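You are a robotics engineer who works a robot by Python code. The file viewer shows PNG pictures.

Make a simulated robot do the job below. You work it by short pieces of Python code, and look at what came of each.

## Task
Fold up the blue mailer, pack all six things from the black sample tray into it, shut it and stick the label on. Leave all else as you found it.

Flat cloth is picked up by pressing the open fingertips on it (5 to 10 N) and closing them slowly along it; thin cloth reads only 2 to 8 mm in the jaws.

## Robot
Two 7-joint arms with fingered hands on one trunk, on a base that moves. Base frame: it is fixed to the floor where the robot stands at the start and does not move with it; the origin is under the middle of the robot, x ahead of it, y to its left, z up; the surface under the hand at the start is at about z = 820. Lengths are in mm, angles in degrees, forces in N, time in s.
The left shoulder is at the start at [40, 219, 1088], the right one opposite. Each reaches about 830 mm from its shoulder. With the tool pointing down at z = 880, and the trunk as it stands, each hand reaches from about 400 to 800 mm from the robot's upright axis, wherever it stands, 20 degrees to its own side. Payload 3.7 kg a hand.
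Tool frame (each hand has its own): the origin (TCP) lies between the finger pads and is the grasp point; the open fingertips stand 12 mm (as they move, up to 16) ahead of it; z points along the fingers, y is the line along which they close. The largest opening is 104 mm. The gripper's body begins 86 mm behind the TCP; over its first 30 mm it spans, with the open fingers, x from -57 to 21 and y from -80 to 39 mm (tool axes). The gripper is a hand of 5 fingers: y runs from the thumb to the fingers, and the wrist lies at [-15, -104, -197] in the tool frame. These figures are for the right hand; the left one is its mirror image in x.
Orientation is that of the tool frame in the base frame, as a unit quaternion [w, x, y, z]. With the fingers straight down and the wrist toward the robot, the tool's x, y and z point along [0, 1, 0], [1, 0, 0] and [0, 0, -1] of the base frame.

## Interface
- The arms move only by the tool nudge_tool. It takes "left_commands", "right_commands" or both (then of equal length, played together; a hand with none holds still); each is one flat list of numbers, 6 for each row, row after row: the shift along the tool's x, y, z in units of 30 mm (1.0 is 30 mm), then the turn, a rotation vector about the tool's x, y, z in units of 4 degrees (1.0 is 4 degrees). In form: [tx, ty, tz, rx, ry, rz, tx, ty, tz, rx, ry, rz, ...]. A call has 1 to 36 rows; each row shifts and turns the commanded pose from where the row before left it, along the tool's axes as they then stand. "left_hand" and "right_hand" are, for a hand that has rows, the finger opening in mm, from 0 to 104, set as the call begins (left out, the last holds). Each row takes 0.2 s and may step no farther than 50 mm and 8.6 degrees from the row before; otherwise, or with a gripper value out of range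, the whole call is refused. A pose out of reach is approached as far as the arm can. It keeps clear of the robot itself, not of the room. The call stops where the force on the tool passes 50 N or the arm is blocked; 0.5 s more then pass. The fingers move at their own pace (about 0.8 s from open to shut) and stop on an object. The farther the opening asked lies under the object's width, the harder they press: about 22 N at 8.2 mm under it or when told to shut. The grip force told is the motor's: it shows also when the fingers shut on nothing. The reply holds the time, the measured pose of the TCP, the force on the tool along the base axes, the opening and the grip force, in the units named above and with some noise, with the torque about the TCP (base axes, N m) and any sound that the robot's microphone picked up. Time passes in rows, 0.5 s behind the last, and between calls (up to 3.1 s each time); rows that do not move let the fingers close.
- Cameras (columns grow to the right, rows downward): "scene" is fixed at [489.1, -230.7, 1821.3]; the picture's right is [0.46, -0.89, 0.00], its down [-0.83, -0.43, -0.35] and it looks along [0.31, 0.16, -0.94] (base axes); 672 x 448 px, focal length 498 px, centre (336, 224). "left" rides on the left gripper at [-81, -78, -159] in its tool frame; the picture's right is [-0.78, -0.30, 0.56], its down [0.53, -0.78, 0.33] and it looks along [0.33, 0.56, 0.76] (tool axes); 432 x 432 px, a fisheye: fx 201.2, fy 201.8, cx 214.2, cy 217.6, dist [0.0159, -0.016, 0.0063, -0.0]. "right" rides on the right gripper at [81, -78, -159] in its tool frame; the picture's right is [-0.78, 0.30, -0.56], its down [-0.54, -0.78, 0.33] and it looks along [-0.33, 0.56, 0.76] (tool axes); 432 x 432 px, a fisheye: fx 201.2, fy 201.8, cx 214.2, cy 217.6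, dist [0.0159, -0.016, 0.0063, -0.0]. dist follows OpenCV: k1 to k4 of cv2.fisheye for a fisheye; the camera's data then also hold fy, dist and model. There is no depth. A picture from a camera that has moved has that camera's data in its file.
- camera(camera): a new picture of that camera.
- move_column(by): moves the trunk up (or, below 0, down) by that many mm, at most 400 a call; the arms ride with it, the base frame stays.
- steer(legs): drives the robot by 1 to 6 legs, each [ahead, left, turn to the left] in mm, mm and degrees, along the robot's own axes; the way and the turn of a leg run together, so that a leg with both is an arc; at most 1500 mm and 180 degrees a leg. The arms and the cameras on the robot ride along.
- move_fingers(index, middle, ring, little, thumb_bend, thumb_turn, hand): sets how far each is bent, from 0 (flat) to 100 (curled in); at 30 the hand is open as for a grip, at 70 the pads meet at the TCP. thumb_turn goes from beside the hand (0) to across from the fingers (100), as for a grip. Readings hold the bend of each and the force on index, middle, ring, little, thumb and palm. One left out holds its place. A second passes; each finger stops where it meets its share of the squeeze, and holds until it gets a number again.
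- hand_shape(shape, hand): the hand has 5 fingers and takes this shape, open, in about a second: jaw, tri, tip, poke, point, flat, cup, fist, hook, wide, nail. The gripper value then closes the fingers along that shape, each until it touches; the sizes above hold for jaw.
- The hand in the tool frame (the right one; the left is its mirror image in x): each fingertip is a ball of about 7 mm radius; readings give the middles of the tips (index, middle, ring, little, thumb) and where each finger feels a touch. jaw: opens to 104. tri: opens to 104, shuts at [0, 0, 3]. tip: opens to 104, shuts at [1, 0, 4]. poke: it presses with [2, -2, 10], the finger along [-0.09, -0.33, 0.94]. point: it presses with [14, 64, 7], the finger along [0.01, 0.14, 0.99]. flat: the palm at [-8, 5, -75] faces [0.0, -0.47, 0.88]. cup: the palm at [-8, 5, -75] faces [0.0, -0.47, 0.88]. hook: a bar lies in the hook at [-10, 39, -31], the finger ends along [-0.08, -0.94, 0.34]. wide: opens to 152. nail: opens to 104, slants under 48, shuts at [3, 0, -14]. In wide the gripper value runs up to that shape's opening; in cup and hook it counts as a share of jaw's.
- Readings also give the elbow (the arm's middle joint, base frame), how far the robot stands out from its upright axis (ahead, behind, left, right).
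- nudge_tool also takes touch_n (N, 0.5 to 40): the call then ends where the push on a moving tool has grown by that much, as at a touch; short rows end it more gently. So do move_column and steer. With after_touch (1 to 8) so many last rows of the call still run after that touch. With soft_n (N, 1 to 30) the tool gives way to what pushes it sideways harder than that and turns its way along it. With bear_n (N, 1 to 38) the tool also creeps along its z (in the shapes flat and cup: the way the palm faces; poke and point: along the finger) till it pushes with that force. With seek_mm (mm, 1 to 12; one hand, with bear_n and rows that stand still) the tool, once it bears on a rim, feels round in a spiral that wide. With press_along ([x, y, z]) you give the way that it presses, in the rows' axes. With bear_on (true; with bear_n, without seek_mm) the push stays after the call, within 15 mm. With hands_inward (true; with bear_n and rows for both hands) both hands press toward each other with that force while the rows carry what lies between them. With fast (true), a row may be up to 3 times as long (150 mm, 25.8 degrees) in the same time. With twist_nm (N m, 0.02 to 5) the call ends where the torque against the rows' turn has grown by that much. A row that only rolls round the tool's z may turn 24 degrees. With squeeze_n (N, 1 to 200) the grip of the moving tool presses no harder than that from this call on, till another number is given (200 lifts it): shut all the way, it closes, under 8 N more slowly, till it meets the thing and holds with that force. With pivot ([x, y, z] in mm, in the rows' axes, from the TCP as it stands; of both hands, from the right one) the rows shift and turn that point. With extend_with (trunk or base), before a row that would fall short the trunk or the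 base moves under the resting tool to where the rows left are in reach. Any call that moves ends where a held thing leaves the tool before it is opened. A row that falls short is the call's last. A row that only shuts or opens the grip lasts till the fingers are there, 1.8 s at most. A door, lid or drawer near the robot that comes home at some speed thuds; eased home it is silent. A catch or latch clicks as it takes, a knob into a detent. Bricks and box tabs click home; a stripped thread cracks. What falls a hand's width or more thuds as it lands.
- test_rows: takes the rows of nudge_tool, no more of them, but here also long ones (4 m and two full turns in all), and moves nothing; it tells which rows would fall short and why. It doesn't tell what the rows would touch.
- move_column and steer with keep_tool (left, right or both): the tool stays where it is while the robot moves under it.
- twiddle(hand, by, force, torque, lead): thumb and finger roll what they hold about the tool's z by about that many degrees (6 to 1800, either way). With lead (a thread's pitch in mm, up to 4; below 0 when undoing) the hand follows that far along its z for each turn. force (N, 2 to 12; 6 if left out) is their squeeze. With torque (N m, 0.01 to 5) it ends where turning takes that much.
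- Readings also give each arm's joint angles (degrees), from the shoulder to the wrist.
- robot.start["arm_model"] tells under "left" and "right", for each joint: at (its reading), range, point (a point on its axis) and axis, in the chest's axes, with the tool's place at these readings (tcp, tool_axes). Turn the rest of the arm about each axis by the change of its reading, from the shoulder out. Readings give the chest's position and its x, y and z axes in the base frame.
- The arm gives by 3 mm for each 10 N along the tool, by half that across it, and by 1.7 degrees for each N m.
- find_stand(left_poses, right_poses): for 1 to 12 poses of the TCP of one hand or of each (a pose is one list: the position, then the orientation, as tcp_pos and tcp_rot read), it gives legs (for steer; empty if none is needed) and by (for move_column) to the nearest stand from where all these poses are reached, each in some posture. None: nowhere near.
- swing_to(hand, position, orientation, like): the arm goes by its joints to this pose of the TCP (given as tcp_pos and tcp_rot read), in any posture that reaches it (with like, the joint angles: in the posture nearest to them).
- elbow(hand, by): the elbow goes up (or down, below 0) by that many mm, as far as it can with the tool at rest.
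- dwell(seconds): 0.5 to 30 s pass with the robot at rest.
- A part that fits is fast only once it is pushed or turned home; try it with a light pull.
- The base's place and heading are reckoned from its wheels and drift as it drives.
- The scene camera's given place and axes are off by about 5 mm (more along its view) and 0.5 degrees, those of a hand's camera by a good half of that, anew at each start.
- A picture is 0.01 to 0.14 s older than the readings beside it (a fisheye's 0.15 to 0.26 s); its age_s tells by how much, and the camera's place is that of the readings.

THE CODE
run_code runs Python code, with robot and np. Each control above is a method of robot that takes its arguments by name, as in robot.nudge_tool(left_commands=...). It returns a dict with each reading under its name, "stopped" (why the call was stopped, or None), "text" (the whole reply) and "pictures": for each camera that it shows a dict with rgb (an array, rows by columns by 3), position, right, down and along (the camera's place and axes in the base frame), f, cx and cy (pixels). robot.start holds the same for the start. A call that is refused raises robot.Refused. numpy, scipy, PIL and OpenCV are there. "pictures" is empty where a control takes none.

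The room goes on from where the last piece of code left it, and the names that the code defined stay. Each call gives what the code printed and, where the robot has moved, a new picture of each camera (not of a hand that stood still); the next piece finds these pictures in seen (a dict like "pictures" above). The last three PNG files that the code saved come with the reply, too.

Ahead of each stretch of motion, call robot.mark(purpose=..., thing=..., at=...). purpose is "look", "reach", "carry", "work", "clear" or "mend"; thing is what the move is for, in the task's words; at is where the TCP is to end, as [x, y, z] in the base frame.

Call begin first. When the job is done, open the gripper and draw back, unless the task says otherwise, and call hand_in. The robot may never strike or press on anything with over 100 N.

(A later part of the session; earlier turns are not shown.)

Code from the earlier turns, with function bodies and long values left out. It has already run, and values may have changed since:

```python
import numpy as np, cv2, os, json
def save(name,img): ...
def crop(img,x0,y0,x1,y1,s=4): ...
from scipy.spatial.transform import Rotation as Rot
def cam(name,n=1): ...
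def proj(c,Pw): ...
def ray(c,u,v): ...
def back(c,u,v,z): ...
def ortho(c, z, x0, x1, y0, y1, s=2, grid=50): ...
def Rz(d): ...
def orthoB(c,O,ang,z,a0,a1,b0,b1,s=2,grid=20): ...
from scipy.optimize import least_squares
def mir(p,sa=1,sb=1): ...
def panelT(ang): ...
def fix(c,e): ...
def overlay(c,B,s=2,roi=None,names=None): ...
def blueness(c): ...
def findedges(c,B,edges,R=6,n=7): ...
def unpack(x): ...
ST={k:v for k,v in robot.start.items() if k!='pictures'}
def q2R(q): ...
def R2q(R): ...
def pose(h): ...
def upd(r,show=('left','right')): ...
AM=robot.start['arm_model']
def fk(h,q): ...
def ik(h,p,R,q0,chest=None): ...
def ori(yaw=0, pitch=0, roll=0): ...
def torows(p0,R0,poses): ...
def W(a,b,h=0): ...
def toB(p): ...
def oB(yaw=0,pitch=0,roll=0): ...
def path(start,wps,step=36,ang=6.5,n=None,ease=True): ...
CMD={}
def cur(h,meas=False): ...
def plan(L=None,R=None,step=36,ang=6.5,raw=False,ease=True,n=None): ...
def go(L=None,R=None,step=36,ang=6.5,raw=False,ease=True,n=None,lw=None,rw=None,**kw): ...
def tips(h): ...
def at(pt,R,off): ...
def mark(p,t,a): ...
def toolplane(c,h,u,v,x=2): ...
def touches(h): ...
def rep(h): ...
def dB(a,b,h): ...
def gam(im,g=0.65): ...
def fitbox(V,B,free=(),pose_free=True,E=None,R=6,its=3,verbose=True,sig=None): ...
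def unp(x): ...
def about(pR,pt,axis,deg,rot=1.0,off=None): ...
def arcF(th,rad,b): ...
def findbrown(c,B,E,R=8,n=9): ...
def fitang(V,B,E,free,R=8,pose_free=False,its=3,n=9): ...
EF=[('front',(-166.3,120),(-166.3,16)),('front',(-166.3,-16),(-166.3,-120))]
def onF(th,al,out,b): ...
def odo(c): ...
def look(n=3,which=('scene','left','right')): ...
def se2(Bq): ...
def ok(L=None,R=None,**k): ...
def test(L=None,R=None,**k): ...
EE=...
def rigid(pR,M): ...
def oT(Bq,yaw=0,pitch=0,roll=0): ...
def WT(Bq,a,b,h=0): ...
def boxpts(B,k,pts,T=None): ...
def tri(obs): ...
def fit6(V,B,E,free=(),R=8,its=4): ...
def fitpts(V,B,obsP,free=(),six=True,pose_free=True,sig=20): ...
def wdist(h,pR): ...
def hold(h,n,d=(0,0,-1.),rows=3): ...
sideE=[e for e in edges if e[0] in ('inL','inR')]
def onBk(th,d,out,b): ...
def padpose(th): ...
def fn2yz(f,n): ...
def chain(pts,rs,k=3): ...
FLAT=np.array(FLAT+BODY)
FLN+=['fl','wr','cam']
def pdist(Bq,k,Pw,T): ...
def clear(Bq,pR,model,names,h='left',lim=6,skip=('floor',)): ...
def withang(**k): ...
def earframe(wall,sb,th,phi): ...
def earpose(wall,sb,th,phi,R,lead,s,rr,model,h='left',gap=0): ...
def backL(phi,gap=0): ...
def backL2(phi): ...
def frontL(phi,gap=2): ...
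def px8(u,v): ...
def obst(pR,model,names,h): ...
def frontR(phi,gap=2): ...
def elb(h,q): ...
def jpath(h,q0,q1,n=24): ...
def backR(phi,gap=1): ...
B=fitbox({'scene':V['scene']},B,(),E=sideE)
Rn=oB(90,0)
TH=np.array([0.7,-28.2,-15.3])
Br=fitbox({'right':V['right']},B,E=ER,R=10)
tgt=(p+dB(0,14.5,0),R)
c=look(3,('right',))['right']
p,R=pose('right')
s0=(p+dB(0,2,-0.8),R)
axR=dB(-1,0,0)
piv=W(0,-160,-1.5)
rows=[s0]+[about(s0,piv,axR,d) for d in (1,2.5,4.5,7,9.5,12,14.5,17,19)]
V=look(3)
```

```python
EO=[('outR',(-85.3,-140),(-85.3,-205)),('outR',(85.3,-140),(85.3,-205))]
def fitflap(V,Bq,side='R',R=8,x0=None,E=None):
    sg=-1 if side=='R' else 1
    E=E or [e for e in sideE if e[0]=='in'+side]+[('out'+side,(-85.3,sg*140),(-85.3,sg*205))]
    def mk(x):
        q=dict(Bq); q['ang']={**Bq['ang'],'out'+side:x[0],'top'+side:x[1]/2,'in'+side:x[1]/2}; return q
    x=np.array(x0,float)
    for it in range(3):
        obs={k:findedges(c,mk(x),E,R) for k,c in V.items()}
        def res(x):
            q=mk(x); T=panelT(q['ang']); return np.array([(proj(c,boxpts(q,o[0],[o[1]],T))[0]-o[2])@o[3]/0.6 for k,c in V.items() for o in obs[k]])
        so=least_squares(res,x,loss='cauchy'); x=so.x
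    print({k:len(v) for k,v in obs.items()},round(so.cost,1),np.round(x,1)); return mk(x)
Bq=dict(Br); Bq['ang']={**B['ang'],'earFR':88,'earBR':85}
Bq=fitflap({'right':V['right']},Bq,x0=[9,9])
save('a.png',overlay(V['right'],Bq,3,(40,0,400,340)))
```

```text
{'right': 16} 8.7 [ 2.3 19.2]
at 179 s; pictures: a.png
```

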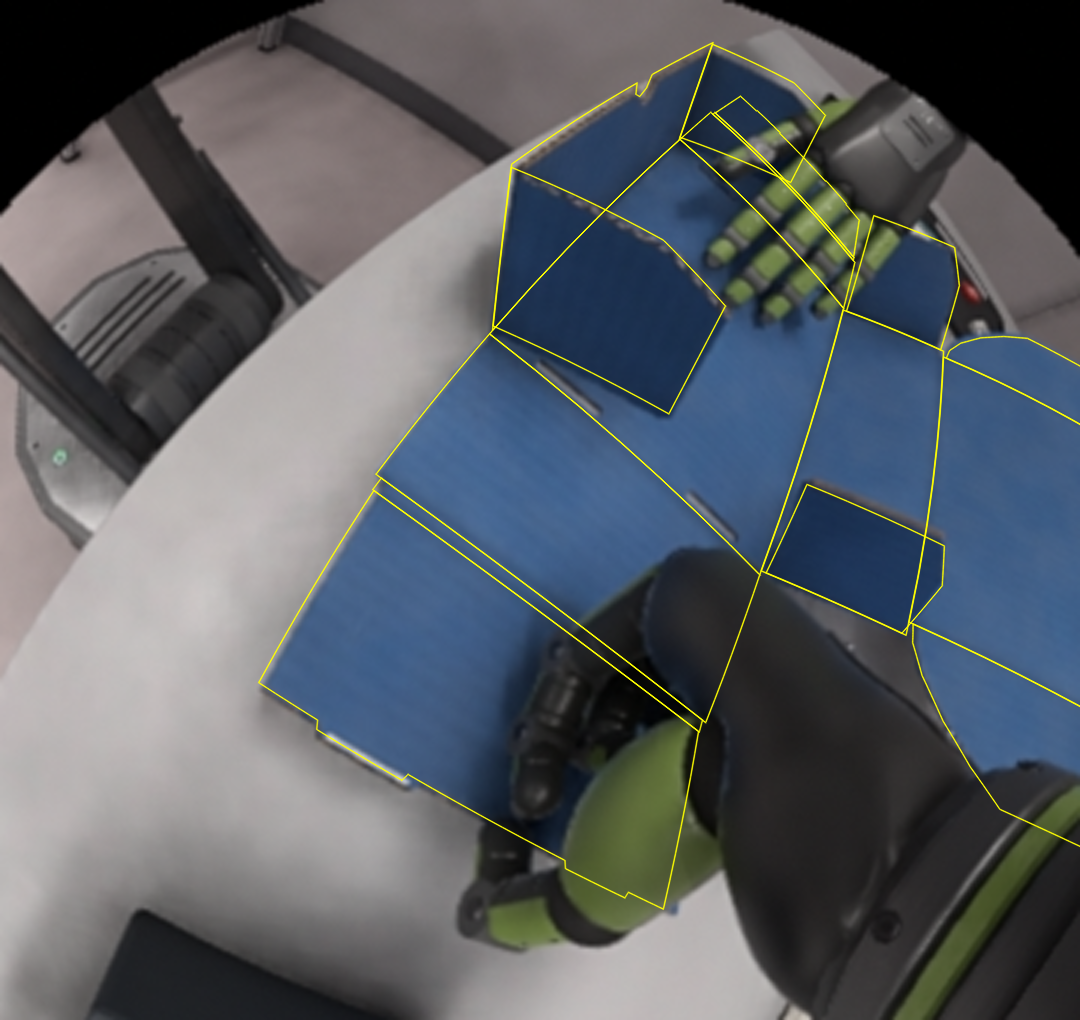

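```python
THn=np.array(ST['right_fingertips'][4])
def flapC(chi,th2,pit,slide=0):
    # thumb centre (radial x outward, height) for chord angle chi, strip bend th2, hand pitch pit
    a1=np.radians(chi-th2/2); a2=np.radians(chi+th2/2); psi=np.degrees(a2)+pit
    E=83.5*np.array([np.cos(a1),np.sin(a1)])+83.5*np.array([np.cos(a2),np.sin(a2)])
    u=np.array([np.cos(a2),np.sin(a2)]); n=np.array([-u[1],u[0]]); s=np.radians(psi)
    uc=np.interp(psi,[0,30,60,90,110,130],[4.2,6.7,7,5,0,-3])-slide; nc=max(-(4.9*np.sin(s)-8.6*np.cos(s)),-8.5)-1.5
    return E+uc*u+nc*n
c0=toB(tips('right')[4]); m0=np.array([-c0[1]-126.7,c0[2]+1.5]); print(m0,flapC(13.2,21,-19))
def flapR(chi,th2,pit,a=3.5,slide=0):
    x=flapC(chi,th2,pit,slide); return at(W(a,-126.7-x[0],x[1]-1.5),oB(90,pit),THn)
chis=[15,18,22,27,33,39,45,51,57,63,69,75,81,87,92,96,99]
rows=[]
for ch in chis:
    th2=np.interp(ch,[13,30,60,100],[21,26,33,36]); pit=np.interp(ch,[13,30,50,70,85,100],[-19,-14,-4,5,10,12])
    rows.append(flapR(ch,th2,pit)); 
    if ch in(15,33,57,81,99): print(ch,np.round(toB(rows[-1][0]+rows[-1][1]@THn),1),round(np.hypot(*flapC(ch,th2,pit)),1),wdist('right',rows[-1]))
test(R=rows,raw=True)
```

```text
[161.85  46.23] [161.39  45.45]
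15 [   3.5 -286.7   48.8] 167.7 (387, [20.0, -301.0, 246.0])
33 [   3.5 -265.5   93.9] 168.4 (388, [20.0, -300.0, 289.0])
57 [   3.5 -219.3  137.9] 167.3 (390, [20.0, -292.0, 322.0])
81 [   3.5 -160.1  158. ] 163.0 (387, [20.0, -262.0, 327.0])
99 [   3.5 -112.   157.4] 159.6 (383, [20.0, -224.0, 321.0])
17 rows: every row is in reach
at 179 s; pictures: scene
```

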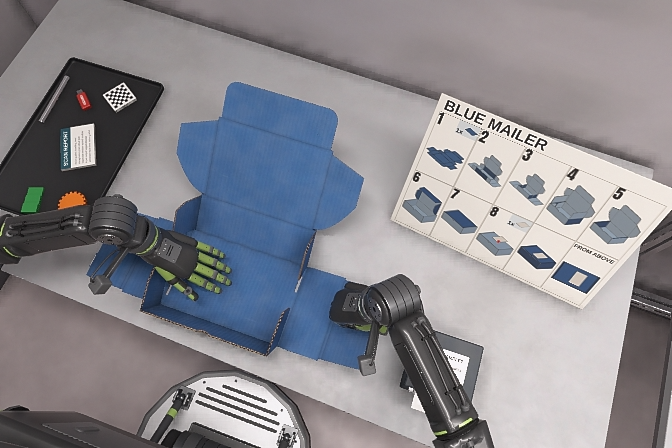

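```python
mark('work','right side wall of the blue mailer',rows[-1][0])
go(R=rows,raw=True,squeeze_n=200); rep('right')
V=look(3); Bq=withang(earFR=90,earBR=90,outR=81,topR=18,inR=18)
save('a.png',np.hstack([overlay(V['left'],Bq,2),crop(V['right']['rgb'],0,0,432,432,2)]))
```

```text
t 183.9 stopped: None | right joints allow a turn about the tool's z of: [220.0, -150.0]
  right pos [630.2, -18.4, 973.6] F [-1.0, -0.3, 0.4] M [-0.02, -0.02, -0.01] w 1.9 ff [0.0, 0.0, 0.1, 0.0, 0.8, 0.0] gf 0.6
   right rows 17 box [  5.2 -78.5 150.7] err [-0.2  2.9  1.2] 0.4
  tips [[1.5, -99.5, 172.7], [3.8, -108.6, 160.6]] tool [3.8, -16.2, -25.8] [1.5, -27.6, -15.7]
   right_touch: [-, -, -, -, [-1.9, -21.6, -7.0]]
    finger 4 box [   7.1 -101.   153.2]
at 184 s; pictures: scene, right, a.png
```

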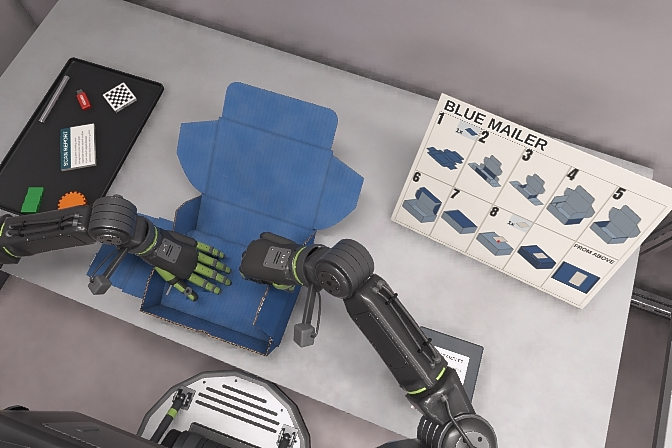

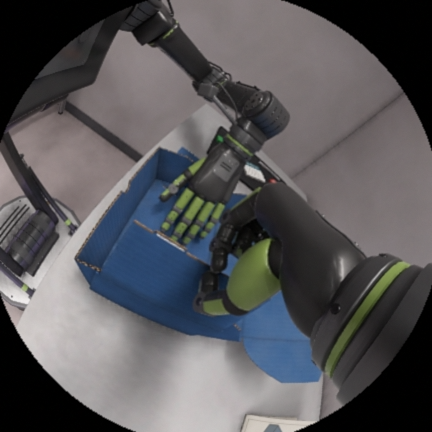

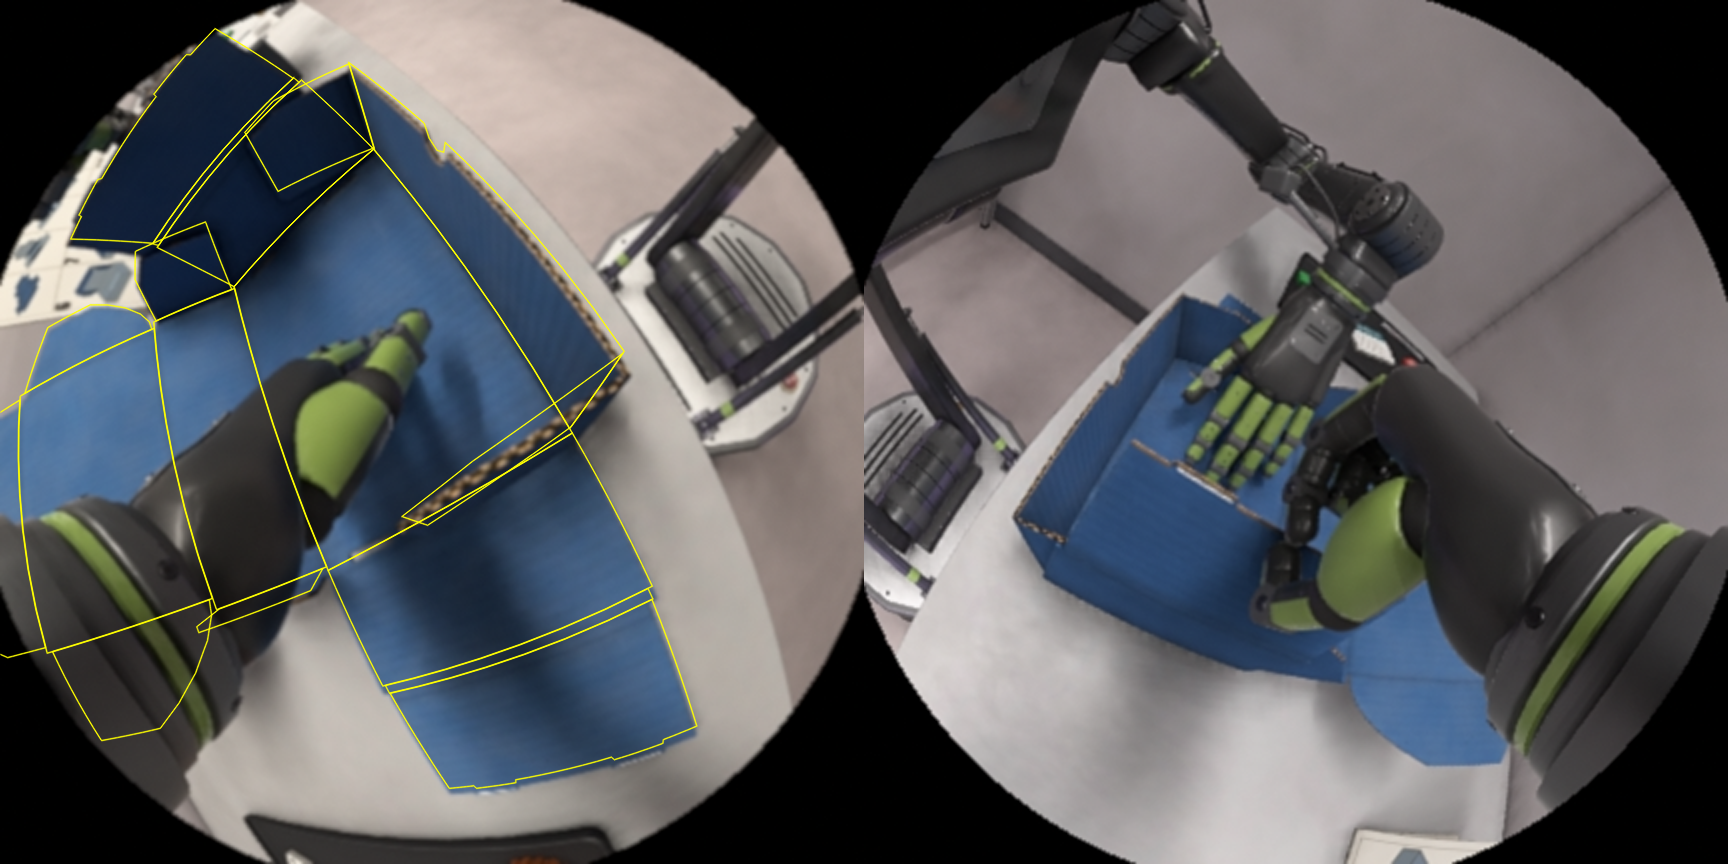

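```python
back_=[flapR(ch,t2,pit) for ch,t2,pit in ((85,33,10),(70,30,7),(57,26,4),(46,22,2))]
pF=(W(-84,-22,55),oB(0,0))
wp=back_+[(W(-5,-222,160),oB(78,0)),(W(-45,-140,175),oB(42,-2)),(W(-82,-45,140),oB(8,-2)),(W(-84,-22,112),oB(0,0))]
print([np.round(toB(p[0])).tolist() for p in wp]); print([wdist('right',p)[0] for p in wp+[pF]])
test(R=wp+[pF])
q=np.array(ST['right_joint angles']); print(q)
for p in path(cur('right'),wp+[pF])[::3]+[pF]:
    q,e1,e2=ik('right',*p,q); print(np.round(q),round(e1,1),round(e2,1),np.round(toB(elb('right',q))))
print(AM['right']['range'])
Lp=pose('left'); Pl=np.array([toB(x) for x in FLAT[:,:3]@Lp[1].T+Lp[0]]); print(np.round(Pl[[8,4,17,44,40,-3,-2,-1]]))
```

```text
[[5.0, -119.0, 151.0], [5.0, -159.0, 143.0], [5.0, -192.0, 127.0], [5.0, -217.0, 108.0], [-5.0, -222.0, 160.0], [-45.0, -140.0, 175.0], [-82.0, -45.0, 140.0], [-84.0, -22.0, 112.0]]
[386, 391, 394, 397, 377, 277, 245, 251, 246]
21 rows: every row is in reach
[ 76.6  49.1 -60.  110.3 113.5 -69.5 -31.3]
[ 76.  52. -59. 110. 115. -71. -34.] 0.0 0.0 [-153. -455.  218.]
[ 73.  63. -59. 107. 117. -80. -46.] 0.0 0.0 [-202. -490.  222.]
[ 80.  68. -57. 113. 113. -80. -27.] 0.0 0.0 [-223. -502.  245.]
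[ 84.  66. -58. 126. 101. -77.   6.] 0.0 0.0 [-214. -499.  254.]
[ 91.  55. -61. 136.  87. -85.  45.] 0.0 0.0 [-164. -467.  270.]
[ 95.  37. -69. 141.  77. -99.  83.] 0.0 0.0 [ -98. -394.  291.]
[  93.   18.  -81.  139.   66. -112.  114.] 0.0 0.0 [ -51. -295.  278.]
[  88.   18.  -90.  140.   55. -110.  116.] 0.0 0.0 [ -51. -296.  246.]
[[-66.0, 170.0], [-23.0, 147.0], [-147.0, 147.0], [2.0, 144.0], [-164.0, 164.0], [-115.0, 115.0], [-172.0, 172.0]]
[[-20.  25.  12.]
 [-20.  52.  60.]
 [  2.  18.   6.]
 [-51.  55.  45.]
 [-40.  94.  83.]
 [  1. 134. 162.]
 [ -1. 165. 237.]
 [-96. 148. 191.]]
at 184 s; pictures: scene
```

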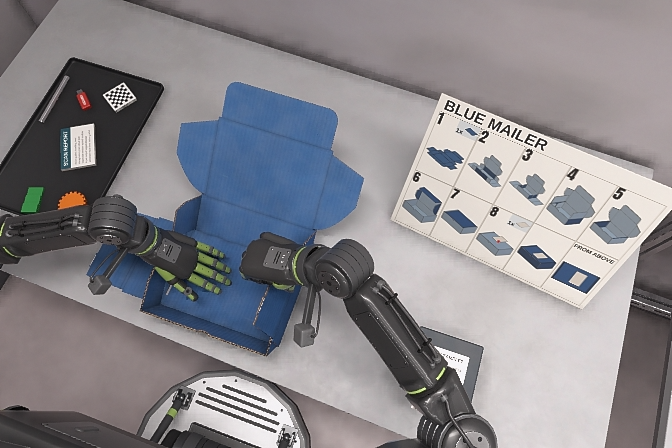

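```python
def earpt(th,s,u,sb=-1,wall='F',phi=90):
    o,uu,e,m=earframe(wall,sb,th,phi); return o+u*uu+s*e
print(earpt(68,30,58),earpt(87.5,30,58))
e0=earpt(68,30,58)
wp=back_+[(W(-8,-217,135),oB(90,2)),(W(-45,-170,142),oB(90,0)),(W(e0[0]+3,-124,118),oB(90,0))]
assert ok(R=wp+[(W(e0[0]+3,-124,e0[2]),oB(90,0)),(W(-54,-124,56),oB(90,0))])
mark('reach','front-right ear of the blue mailer',W(e0[0]+3,-124,e0[2]))
go(R=wp,step=30)
upd(robot.hand_shape(shape='jaw',hand='right'),('right',)); rep('right')
V=look(3)
Bq=dict(Br); Bq['ang']={**B['ang'],'earFR':88,'earBR':85,'outR':40,'topR':9,'inR':9}
Bq=fitflap({'right':V['right']},Bq,x0=[40,18],R=14)
save('a.png',np.hstack([overlay(V['left'],withang(**Bq['ang']),2),overlay(V['right'],Bq,2)]))
```

```text
[ -77.71 -124.2    63.51] [ -56.36 -124.2    57.75]
12 rows: every row is in reach
t 186.5 stopped: None | right joints allow a turn about the tool's z of: [40.0, -180.0]
  right pos [559.4, -72.1, 941.1] F [0.4, 0.1, 0.3] M [-0.01, -0.01, 0.03] w 1.8 ff [0.1, 0.0, 0.0, 0.0, 0.0, 0.0] gf 0.0
   right rows 11 box [ -72.9 -120.8  118.2] err [1.3 3.4 0.2] 0.4
t 187.4 stopped: None | 
  right pos [559.7, -72.5, 941.3] F [-0.1, -0.6, 0.7] M [-0.02, 0.02, 0.04] w 91.1 ff [0.1, 0.0, 0.1, 0.0, 0.1, 0.0] gf 0.2
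  tips [[-79.2, -67.6, 114.6], [-72.6, -178.2, 116.3]] tool [6.1, 53.7, 3.8] [0.3, -56.9, 2.1]
{'right': 13} 2.4 [40.2  9.3]
at 188 s; pictures: scene, right, a.png
```

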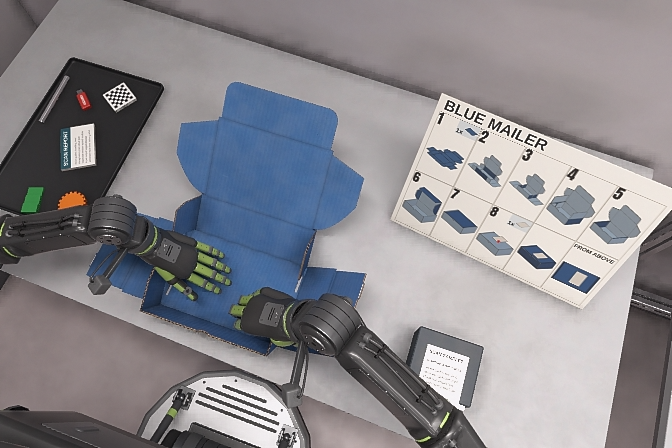

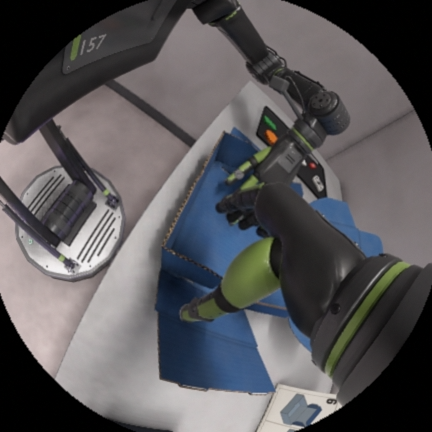

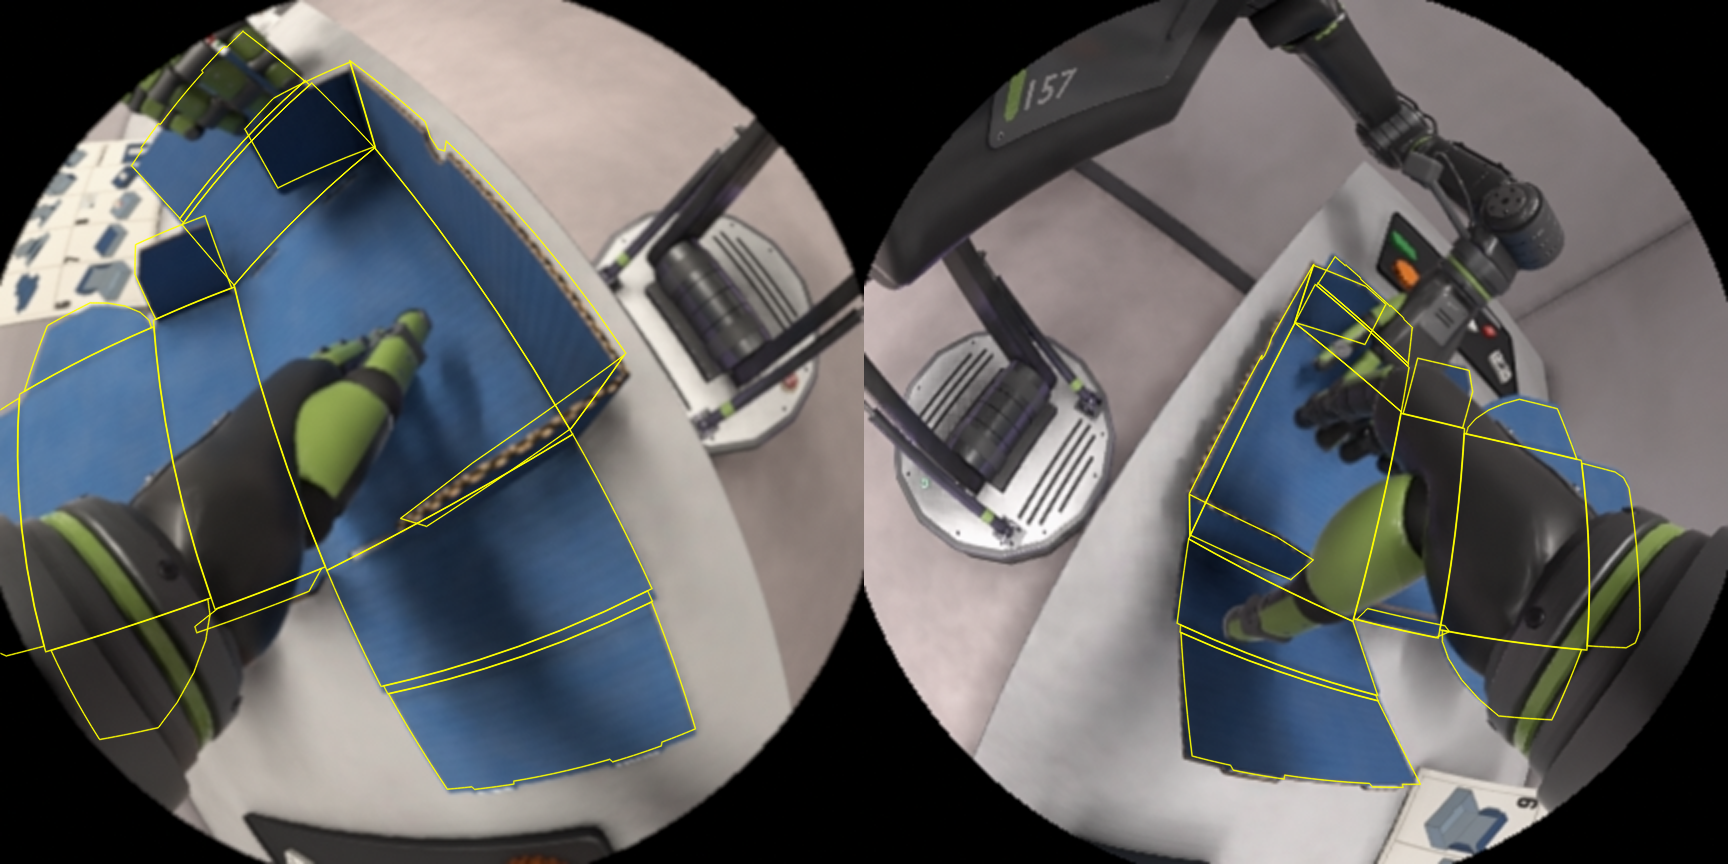

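```python
B['ang'].update(outR=40,topR=4.5,inR=4.5,earFR=88,earBR=85)
CMD.pop('right',None); R9=oB(90,0)
e0=earpt(67.5,32,58)+[2,-0.5,0]
go(R=[(W(*e0),R9)],step=16,rw=30)
upd(robot.nudge_tool(right_commands=[0]*6,right_hand=0,squeeze_n=12),('right',)); rep('right')
V=look(3)
Bq=fitang(V,B,EF,['front'])
save('a.png',np.hstack([overlay(V['left'],Bq,2),overlay(V['right'],Bq,2)]))
```

```text
t 191.2 stopped: None | right joints allow a turn about the tool's z of: [30.0, -180.0]
  right pos [559.0, -75.7, 887.8] F [0.7, 0.5, -0.9] M [0.01, -0.01, 0.01] w 32.8 ff [0.0, 0.0, 0.0, 0.0, 0.0, 0.0] gf 7.8
   right rows 5 box [ -73.9 -124.3   64.9] err [0.5 0.4 0.5] 0.2
t 192.9 stopped: None | right joints allow a turn about the tool's z of: [30.0, -180.0]
  right pos [559.3, -75.9, 887.9] F [-0.1, -1.2, -0.3] M [0.03, -0.03, 0.04] w 1.5 ff [3.7, 1.3, 1.5, 0.1, 6.9, 0.1] gf 11.9
  tips [[-79.9, -118.5, 60.8], [-74.3, -132.5, 63.0]] tool [6.3, 6.1, 4.2] [0.7, -7.9, 2.0]
{'scene': 18, 'left': 17, 'right': 17} cost 31.9 {'front': 70.2}
at 193 s; pictures: scene, right, a.png
```

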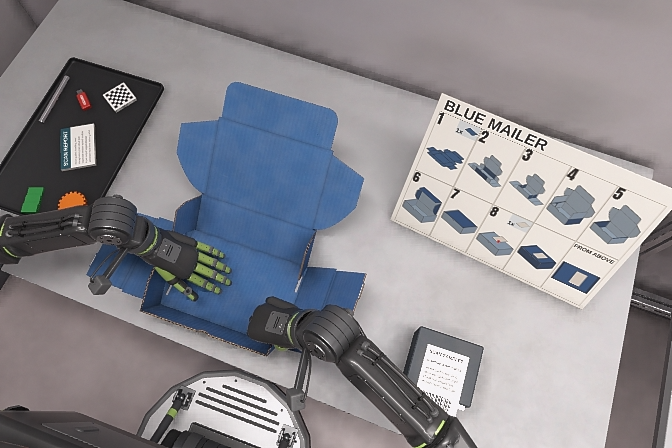

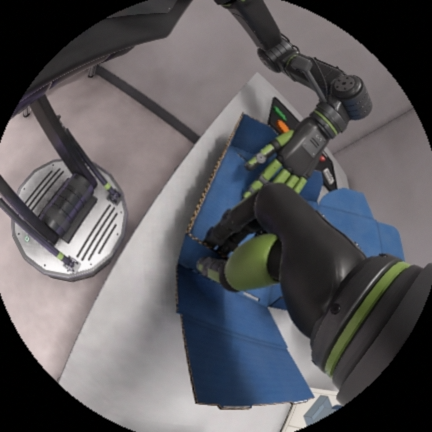

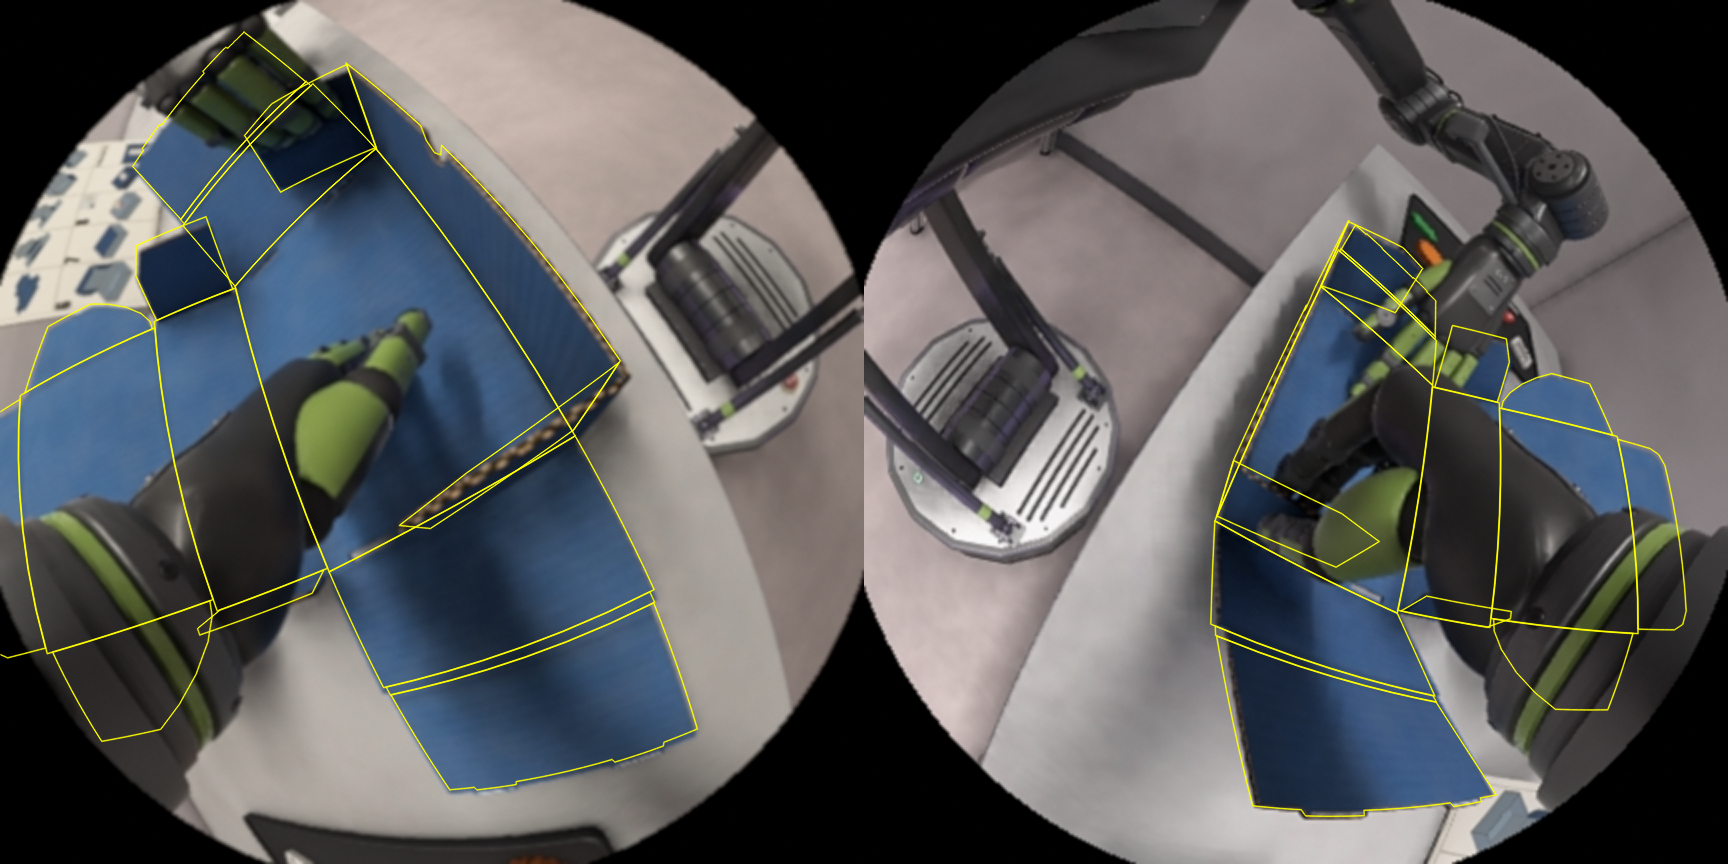

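```python
s0=cur('right'); piv=W(-82,0,-1.5); axF=dB(0,1,0)
rows=[about(s0,piv,axF,d,rot=0.55,off=[0,0,3]) for d in (2,6,11,15.5,18.5,19.5)]
print(np.round(toB(rows[-1][0]),1),wdist('right',rows[-1]))
mark('work','front wall of the blue mailer',rows[-1][0])
go(R=rows,raw=True); rep('right')
V=look(3)
Bq=fitang(V,withang(front=87),EF,['front'])
for k in V: fitang({k:V[k]},withang(front=87),EF,['front'])
save('a.png',np.hstack([overlay(V['left'],Bq,2),overlay(V['right'],Bq,2)]))
```

```text
[ -53.3 -124.7   58.1] (357, [-2.0, -229.0, 249.0])
t 194.5 stopped: None | right joints allow a turn about the tool's z of: [210.0, -160.0]
  right pos [577.5, -73.6, 881.9] F [-1.8, 0.0, 4.2] M [0.02, 0.06, 0.03] w 1.5 ff [7.1, 1.9, 2.0, 0.0, 11.2, 0.1] gf 11.7
   right rows 6 box [ -55.3 -125.1   59. ] err [-1.9 -0.6  0.8] 0.4
  tips [[-62.4, -119.0, 57.0], [-56.4, -132.9, 57.1]] tool [6.6, 6.0, 3.3] [0.7, -7.9, 2.0]
   right_touch: [[6.2, 1.0, 4.4], [-10.8, -0.8, 2.7], [-27.4, -3.2, 1.3], -, [0.5, -2.1, 1.5]]
    finger 0 box [ -62.2 -124.    55.8]
    finger 1 box [ -45.2 -125.9   54.3]
    finger 2 box [ -28.6 -128.3   52.5]
    finger 4 box [ -56.1 -127.1   57.6]
{'scene': 18, 'left': 18, 'right': 17} cost 37.9 {'front': 87.9}
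{'scene': 18} cost 1.0 {'front': 86.3}
{'left': 18} cost 1.0 {'front': 88.0}
{'right': 17} cost 0.7 {'front': 91.3}
at 195 s; pictures: scene, right, a.png
```

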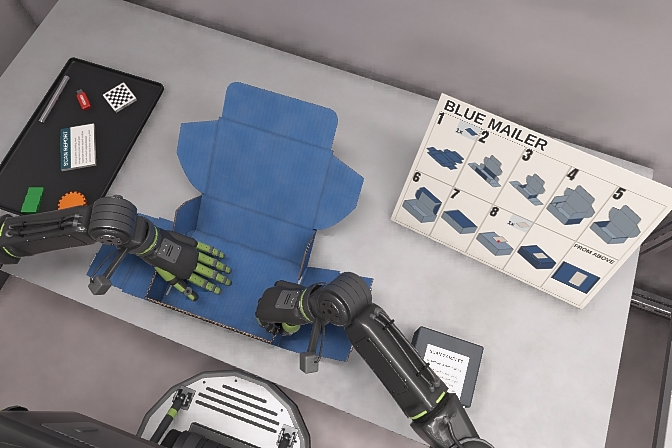

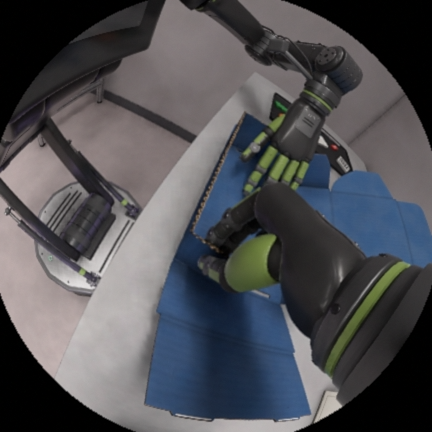

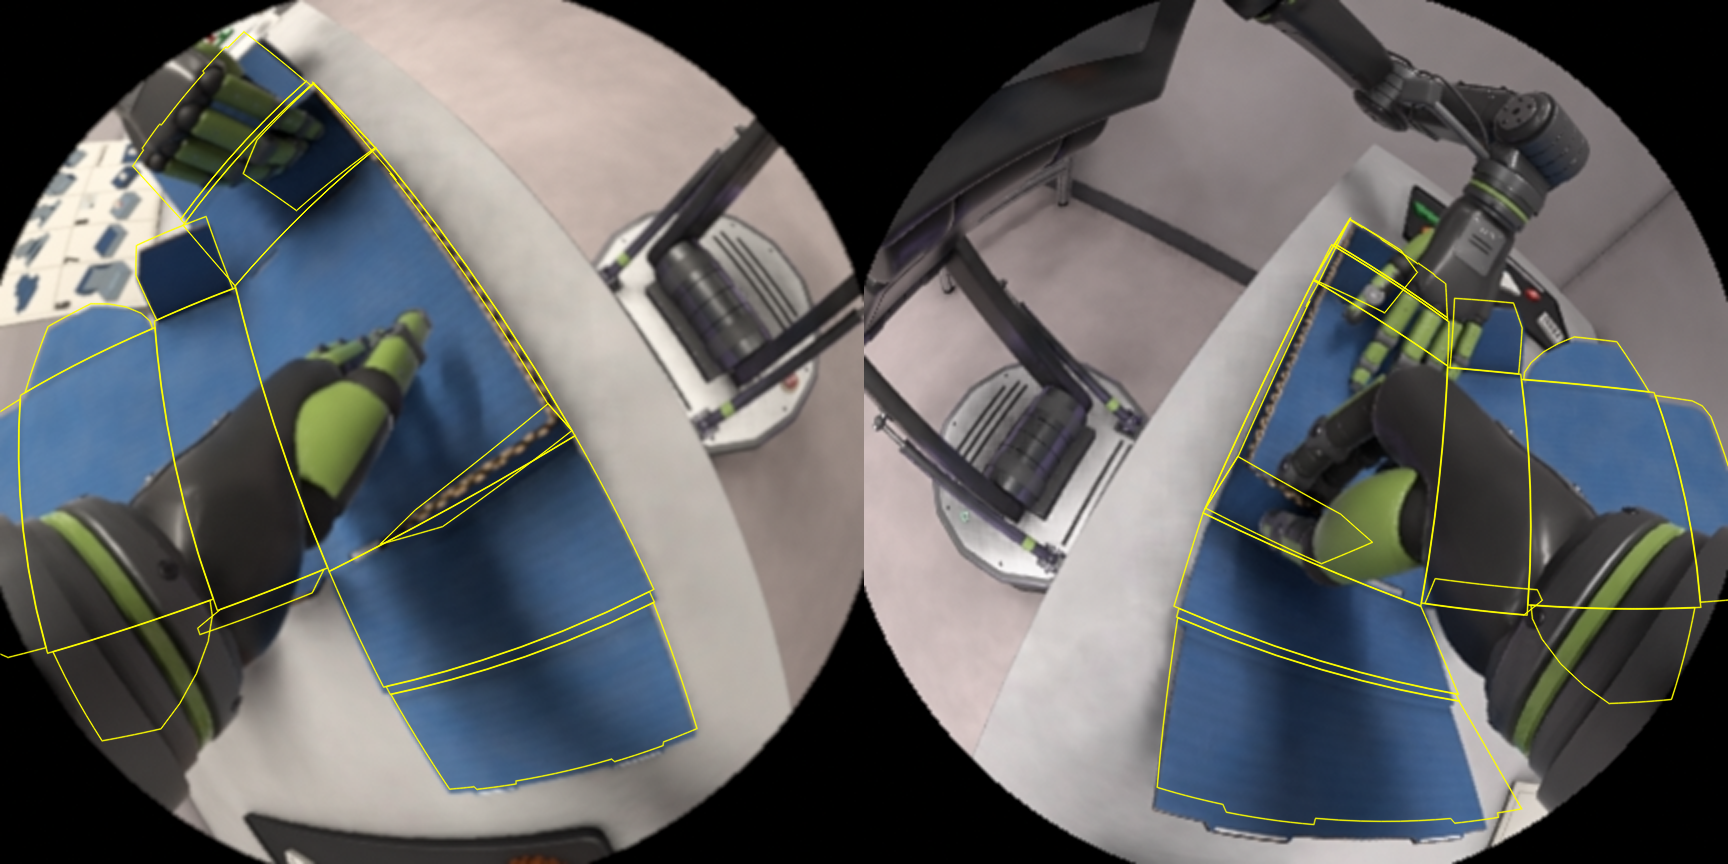

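```python
Bm=dict(B); Bm['x']=(B['x']+Br['x'])/2; Bm['y']=(B['y']+Br['y'])/2; Bm['ang']={**B['ang'],'front':88}
Bq=fitflap({'right':V['right']},Bm,x0=[30,9],R=14)
p,R=cur('right'); tgt=(p+dB(-0.5,4.5,0.5),Rz(7)@R)
mark('work','front-right ear of the blue mailer',tgt[0])
go(R=[tgt],n=2,ease=False); rep('right')
V=look(3)
Bq=fitflap({'right':V['right']},Bm,x0=[36,9],R=14)
for k in V: fitang({k:V[k]},withang(front=87),EF,['front'])
save('a.png',np.hstack([overlay(V['left'],Bq,2),overlay(V['right'],Bq,2)]))
```

```text
{'right': 17} 13.1 [39.3 -0.9]
t 195.4 stopped: None | right joints allow a turn about the tool's z of: [220.0, -150.0]
  right pos [576.7, -69.8, 882.8] F [0.6, -1.5, 0.7] M [-0.01, 0.03, 0.03] w 1.5 ff [5.9, 1.6, 2.2, 0.1, 11.2, 0.0] gf 12.1
   right rows 2 box [ -55.5 -121.2   59.9] err [-1.5 -1.2  1.2] 0.4
  tips [[-63.3, -116.1, 57.9], [-55.2, -129.1, 58.1]] tool [6.6, 6.0, 3.3] [0.3, -7.9, 1.9]
   right_touch: [[6.3, 1.3, 3.6], [-10.6, -1.3, 3.2], [-27.9, -2.9, 0.9], -, [-0.6, -2.9, 2.8]]
    finger 0 box [ -62.5 -120.7   57.6]
    finger 1 box [ -45.6 -121.3   54.7]
    finger 2 box [ -28.1 -120.8   53.6]
    finger 4 box [ -55.1 -124.    57. ]
{'right': 19} 19.1 [35.   3.1]
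{'scene': 18} cost 1.2 {'front': 87.5}
{'left': 18} cost 0.9 {'front': 88.9}
{'right': 18} cost 1.5 {'front': 92.2}
at 195 s; pictures: scene, right, a.png
```

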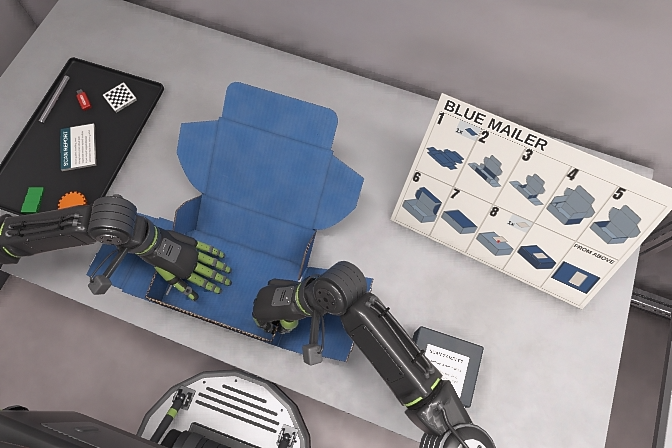

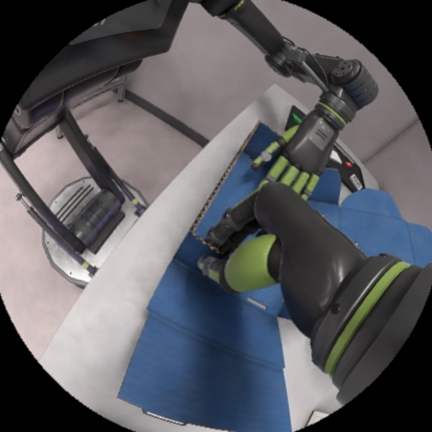

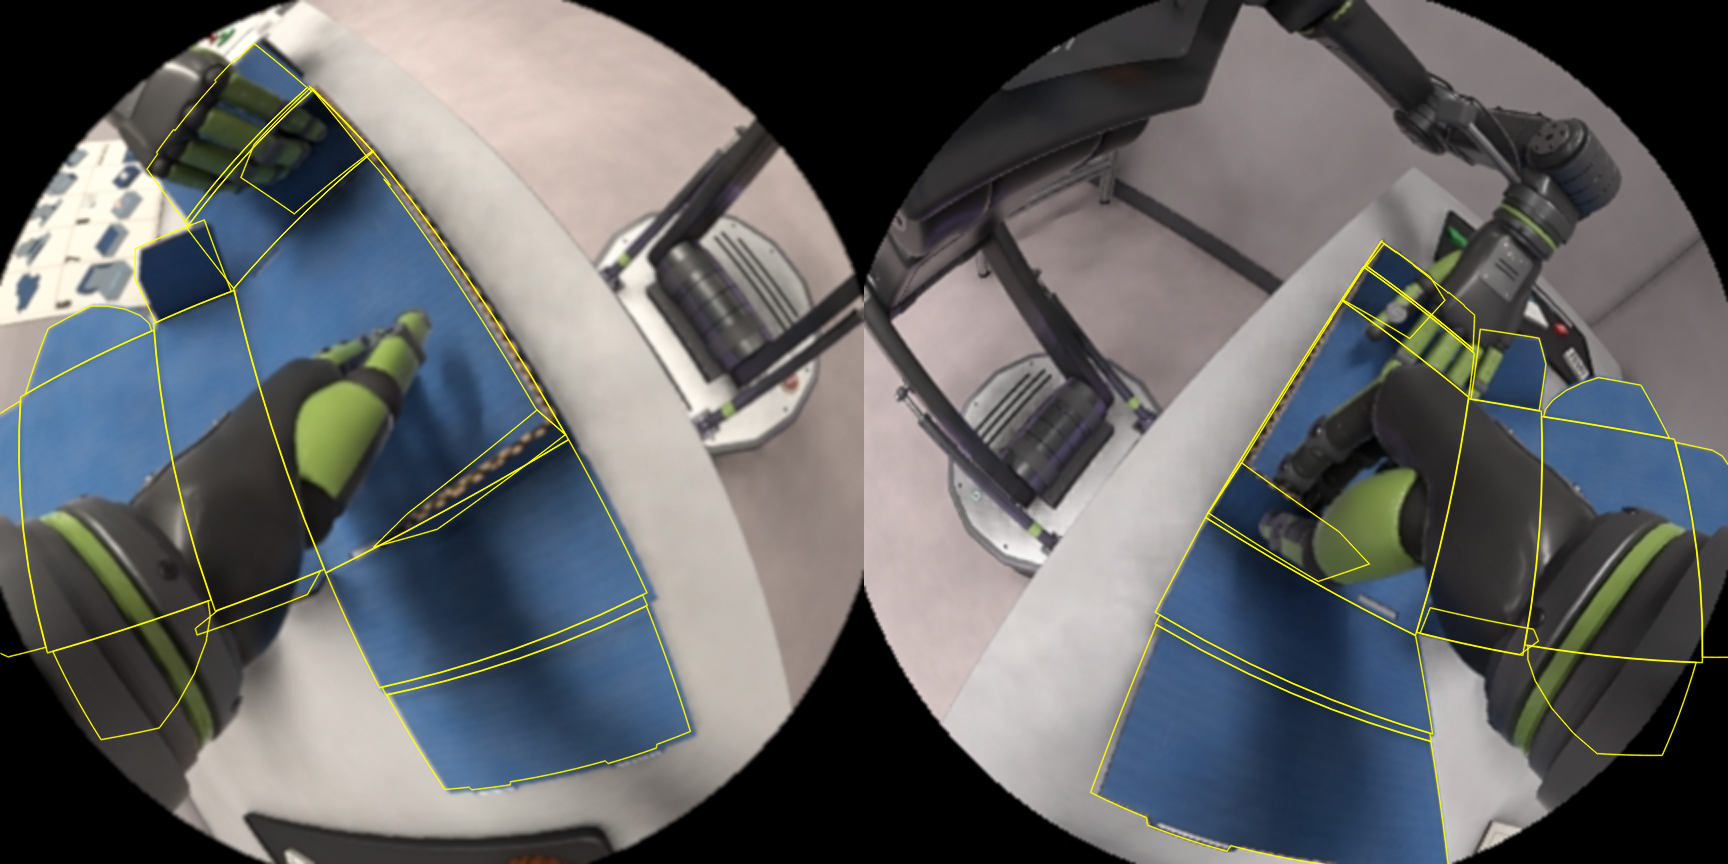

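```python
B['ang'].update(front=88.5,earFR=92,outR=30,topR=4.5,inR=4.5,earBL=81)
def dense(model,names,n=4):
    P=[];N=[]
    for i in range(len(model)):
        P.append(model[i]);N.append(names[i])
        if i+1<len(model) and names[i]==names[i+1] and names[i] in 'imrlt':
            for t in np.arange(1,n)/n: P.append(model[i]*(1-t)+model[i+1]*t); N.append(names[i])
    return np.array(P),N
FD,FDN=dense(FLAT,FLN)
def RL(rho,pit=27,yaw=-88): return Rot.from_rotvec(dB(0,1,0)*np.radians(rho)).as_matrix()@oB(yaw,pit)
def mind(Bq,k,pR,model=FD,h='left'):
    M=model.copy()
    if h=='right': M[:,0]*=-1
    d=pdist(Bq,k,M[:,:3]@pR[1].T+pR[0],panelT(Bq['ang']))[0]-M[:,3]; return d.min(),int(np.argmin(d))
def rollL(th,gap=0,rho=None):
    rho=np.interp(th,[38,60,80,87],[30,22,10,6.5]) if rho is None else rho
    R=RL(rho); Bq=withang(back=th); c=earpt(th,54,74,1,'B',81); c[1]=130
    nrm=R@np.array([0,-0.454,0.891]); p,_=at(W(*c),R,[38,47,-60]); p=p-nrm*30
    for it in range(12):
        d,i=mind(Bq,'earBL',(p,R)); p=p+nrm*(d-gap)*0.9
    return (p,R),FDN[i]
for th in (38,45,55,65,75,82,87):
    pR,f=rollL(th); Bq=withang(back=th)
    print(th,np.round(toB(pR[0])),f,clear(Bq,pR,FD,FDN,lim=14),wdist('left',pR))
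pR,_=rollL(87); print([ (FDN[i],np.round(toB(pR[0]+pR[1]@FD[i,:3]),0).tolist()) for i in (mind(withang(back=87),'earBL',pR)[1],mind(withang(back=87),'earFL',pR)[1])])
p0,R0=pose('left')
pre=[(p0+dB(2,2,35),oB(-88,-18)),(W(20,140,100),RL(8,2)),(W(62,128,105),RL(22,20)),rollL(38,14)[0]]
for p in path(cur('left'),pre)[::1]: print(np.round(toB(p[0])),clear(B,p,FD,FDN,lim=15))
arc=[rollL(t)[0] for t in (38,45,55,65,75,82,87)]
test(L=pre+arc)
q=np.array(ST['left_joint angles']); print(q)
for p in path(cur('left'),pre+arc)[::2]+[arc[-1]]:
    q,e1,e2=ik('left',*p,q); print(np.round(q),round(e1,1),round(e2,1),np.round(toB(elb('left',q))))
```

```text
38 [ 41. 143.  45.] r earBL:r-0 low:l66 (493, [113.0, 326.0, 152.0])
45 [ 32. 143.  44.] l earBL:l0 low:l69 (479, [99.0, 326.0, 154.0])
55 [ 20. 143.  43.] l earBL:l-0 low:l72 (460, [79.0, 326.0, 157.0])
65 [  8. 143.  37.] l earBL:l-0 low:l73 (440, [58.0, 326.0, 155.0])
75 [ -1. 143.  28.] l earBL:l-0 low:l72 (421, [36.0, 326.0, 151.0])
82 [ -7. 143.  20.] l earFL:t7 earBL:l-0 low:l69 (408, [22.0, 326.0, 146.0])
87 [-11. 143.  15.] l earFL:t1 earBL:l-0 low:l67 (401, [12.0, 326.0, 141.0])
[('l', [48.0, 128.0, 87.0]), ('t', [-40.0, 130.0, 86.0])]
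[-10. 125.  40.]  low:m20
[ -7. 128.  64.]  low:m49
[  1. 133.  81.]  low:m76
[ 10. 139.  94.]  low:m99
[ 20. 140. 100.]  low:m114
[ 32. 137. 102.]  low:r122
[ 47. 133. 104.]  low:r128
[ 59. 129. 105.]  low:l131
[ 61. 129. 103.]  low:l128
[ 52. 139.  72.]  low:l94
[ 48. 143.  57.] earBL:l14 low:l78
15 rows: every row is in reach
[ 64.   41.4 -62.8 116.   81.8 -87.5 -19.4]
[ 67.  41. -62. 115.  85. -90. -19.] 0.0 0.0 [-121.  417.  171.]
[ 67.  43. -55. 110.  96. -90. -24.] 0.0 0.0 [-129.  429.  179.]
[ 64.  45. -49. 101. 105. -87. -32.] 0.0 0.0 [-138.  435.  171.]
[ 62.  41. -46.  89. 112. -87. -36.] 0.0 0.0 [-128.  420.  158.]
[ 58.  39. -43.  80. 119. -87. -39.] 0.0 0.0 [-130.  412.  141.]
[ 47.  43. -41.  84. 122. -82. -44.] 0.0 0.0 [-170.  431.  109.]
[ 38.  50. -37.  99. 119. -73. -51.] 0.0 0.0 [-212.  459.  104.]
[ 31.  54. -35. 106. 117. -66. -58.] 0.0 0.0 [-240.  472.  101.]
[ 31.  54. -35. 106. 117. -66. -58.] 0.0 0.0 [-240.  472.  101.]
at 195 s; pictures: scene
```

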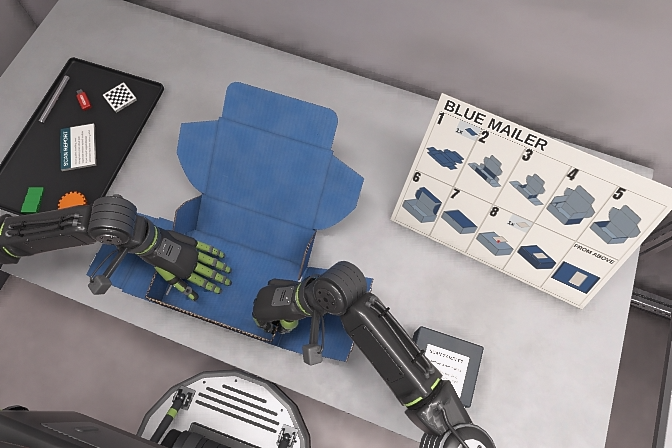

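```python
CMD.pop('left',None)
pre=[(p0+dB(1,2,28),oB(-88,-15)),(W(15,138,72),RL(10,7)),(W(48,141,74),RL(25,22)),rollL(38,10)[0]]
for p in path(cur('left'),pre,step=28)[::1]: print(np.round(toB(p[0])),clear(B,p,FD,FDN,lim=15))
arc=[rollL(t)[0] for t in (38,45,55,65,74)]
assert ok(L=pre+arc)
mark('reach','back-left ear of the blue mailer',arc[0][0])
go(L=pre,step=28)
V=look(2); Bq=fitang(V,B,EE['earBL'],['earBL'])
print(ST['right_wrist_force'])
save('a.png',np.hstack([overlay(V['left'],Bq,2),overlay(V['right'],Bq,2)])); save('b.png',overlay(V['scene'],Bq,3,(60,60,420,400)))
```

```text
[-11. 125.  37.]  low:m20
[ -8. 128.  53.]  low:m44
[ -3. 131.  62.]  low:m64
[  5. 135.  69.]  low:m80
[ 14. 138.  72.]  low:r92
[ 25. 139.  73.]  low:r98
[ 38. 140.  74.]  low:l99
[ 47. 140.  74.]  low:l98
[ 47. 142.  64.]  low:l86
[ 46. 143.  54.] earBL:r10 low:l75
13 rows: every row is in reach
t 198.6 stopped: None | left joints allow a turn about the tool's z of: [50.0, -220.0]
  left pos [636.9, 207.9, 864.4] F [-0.5, 0.0, 0.5] M [0.03, 0.02, 0.0] w 0.1 ff [0.0, 0.0, 0.3, 0.0, 0.0, 0.0] gf 0.0
   left rows 10 box [ 46.  144.2  41.5] err [ -0.2   0.9 -12.1] 5.1
{'scene': 9, 'left': 5, 'right': 12} cost 22.3 {'earBL': 86.6}
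[-0.2, -0.8, 2.8]
at 199 s; pictures: scene, left, a.png, b.png
```

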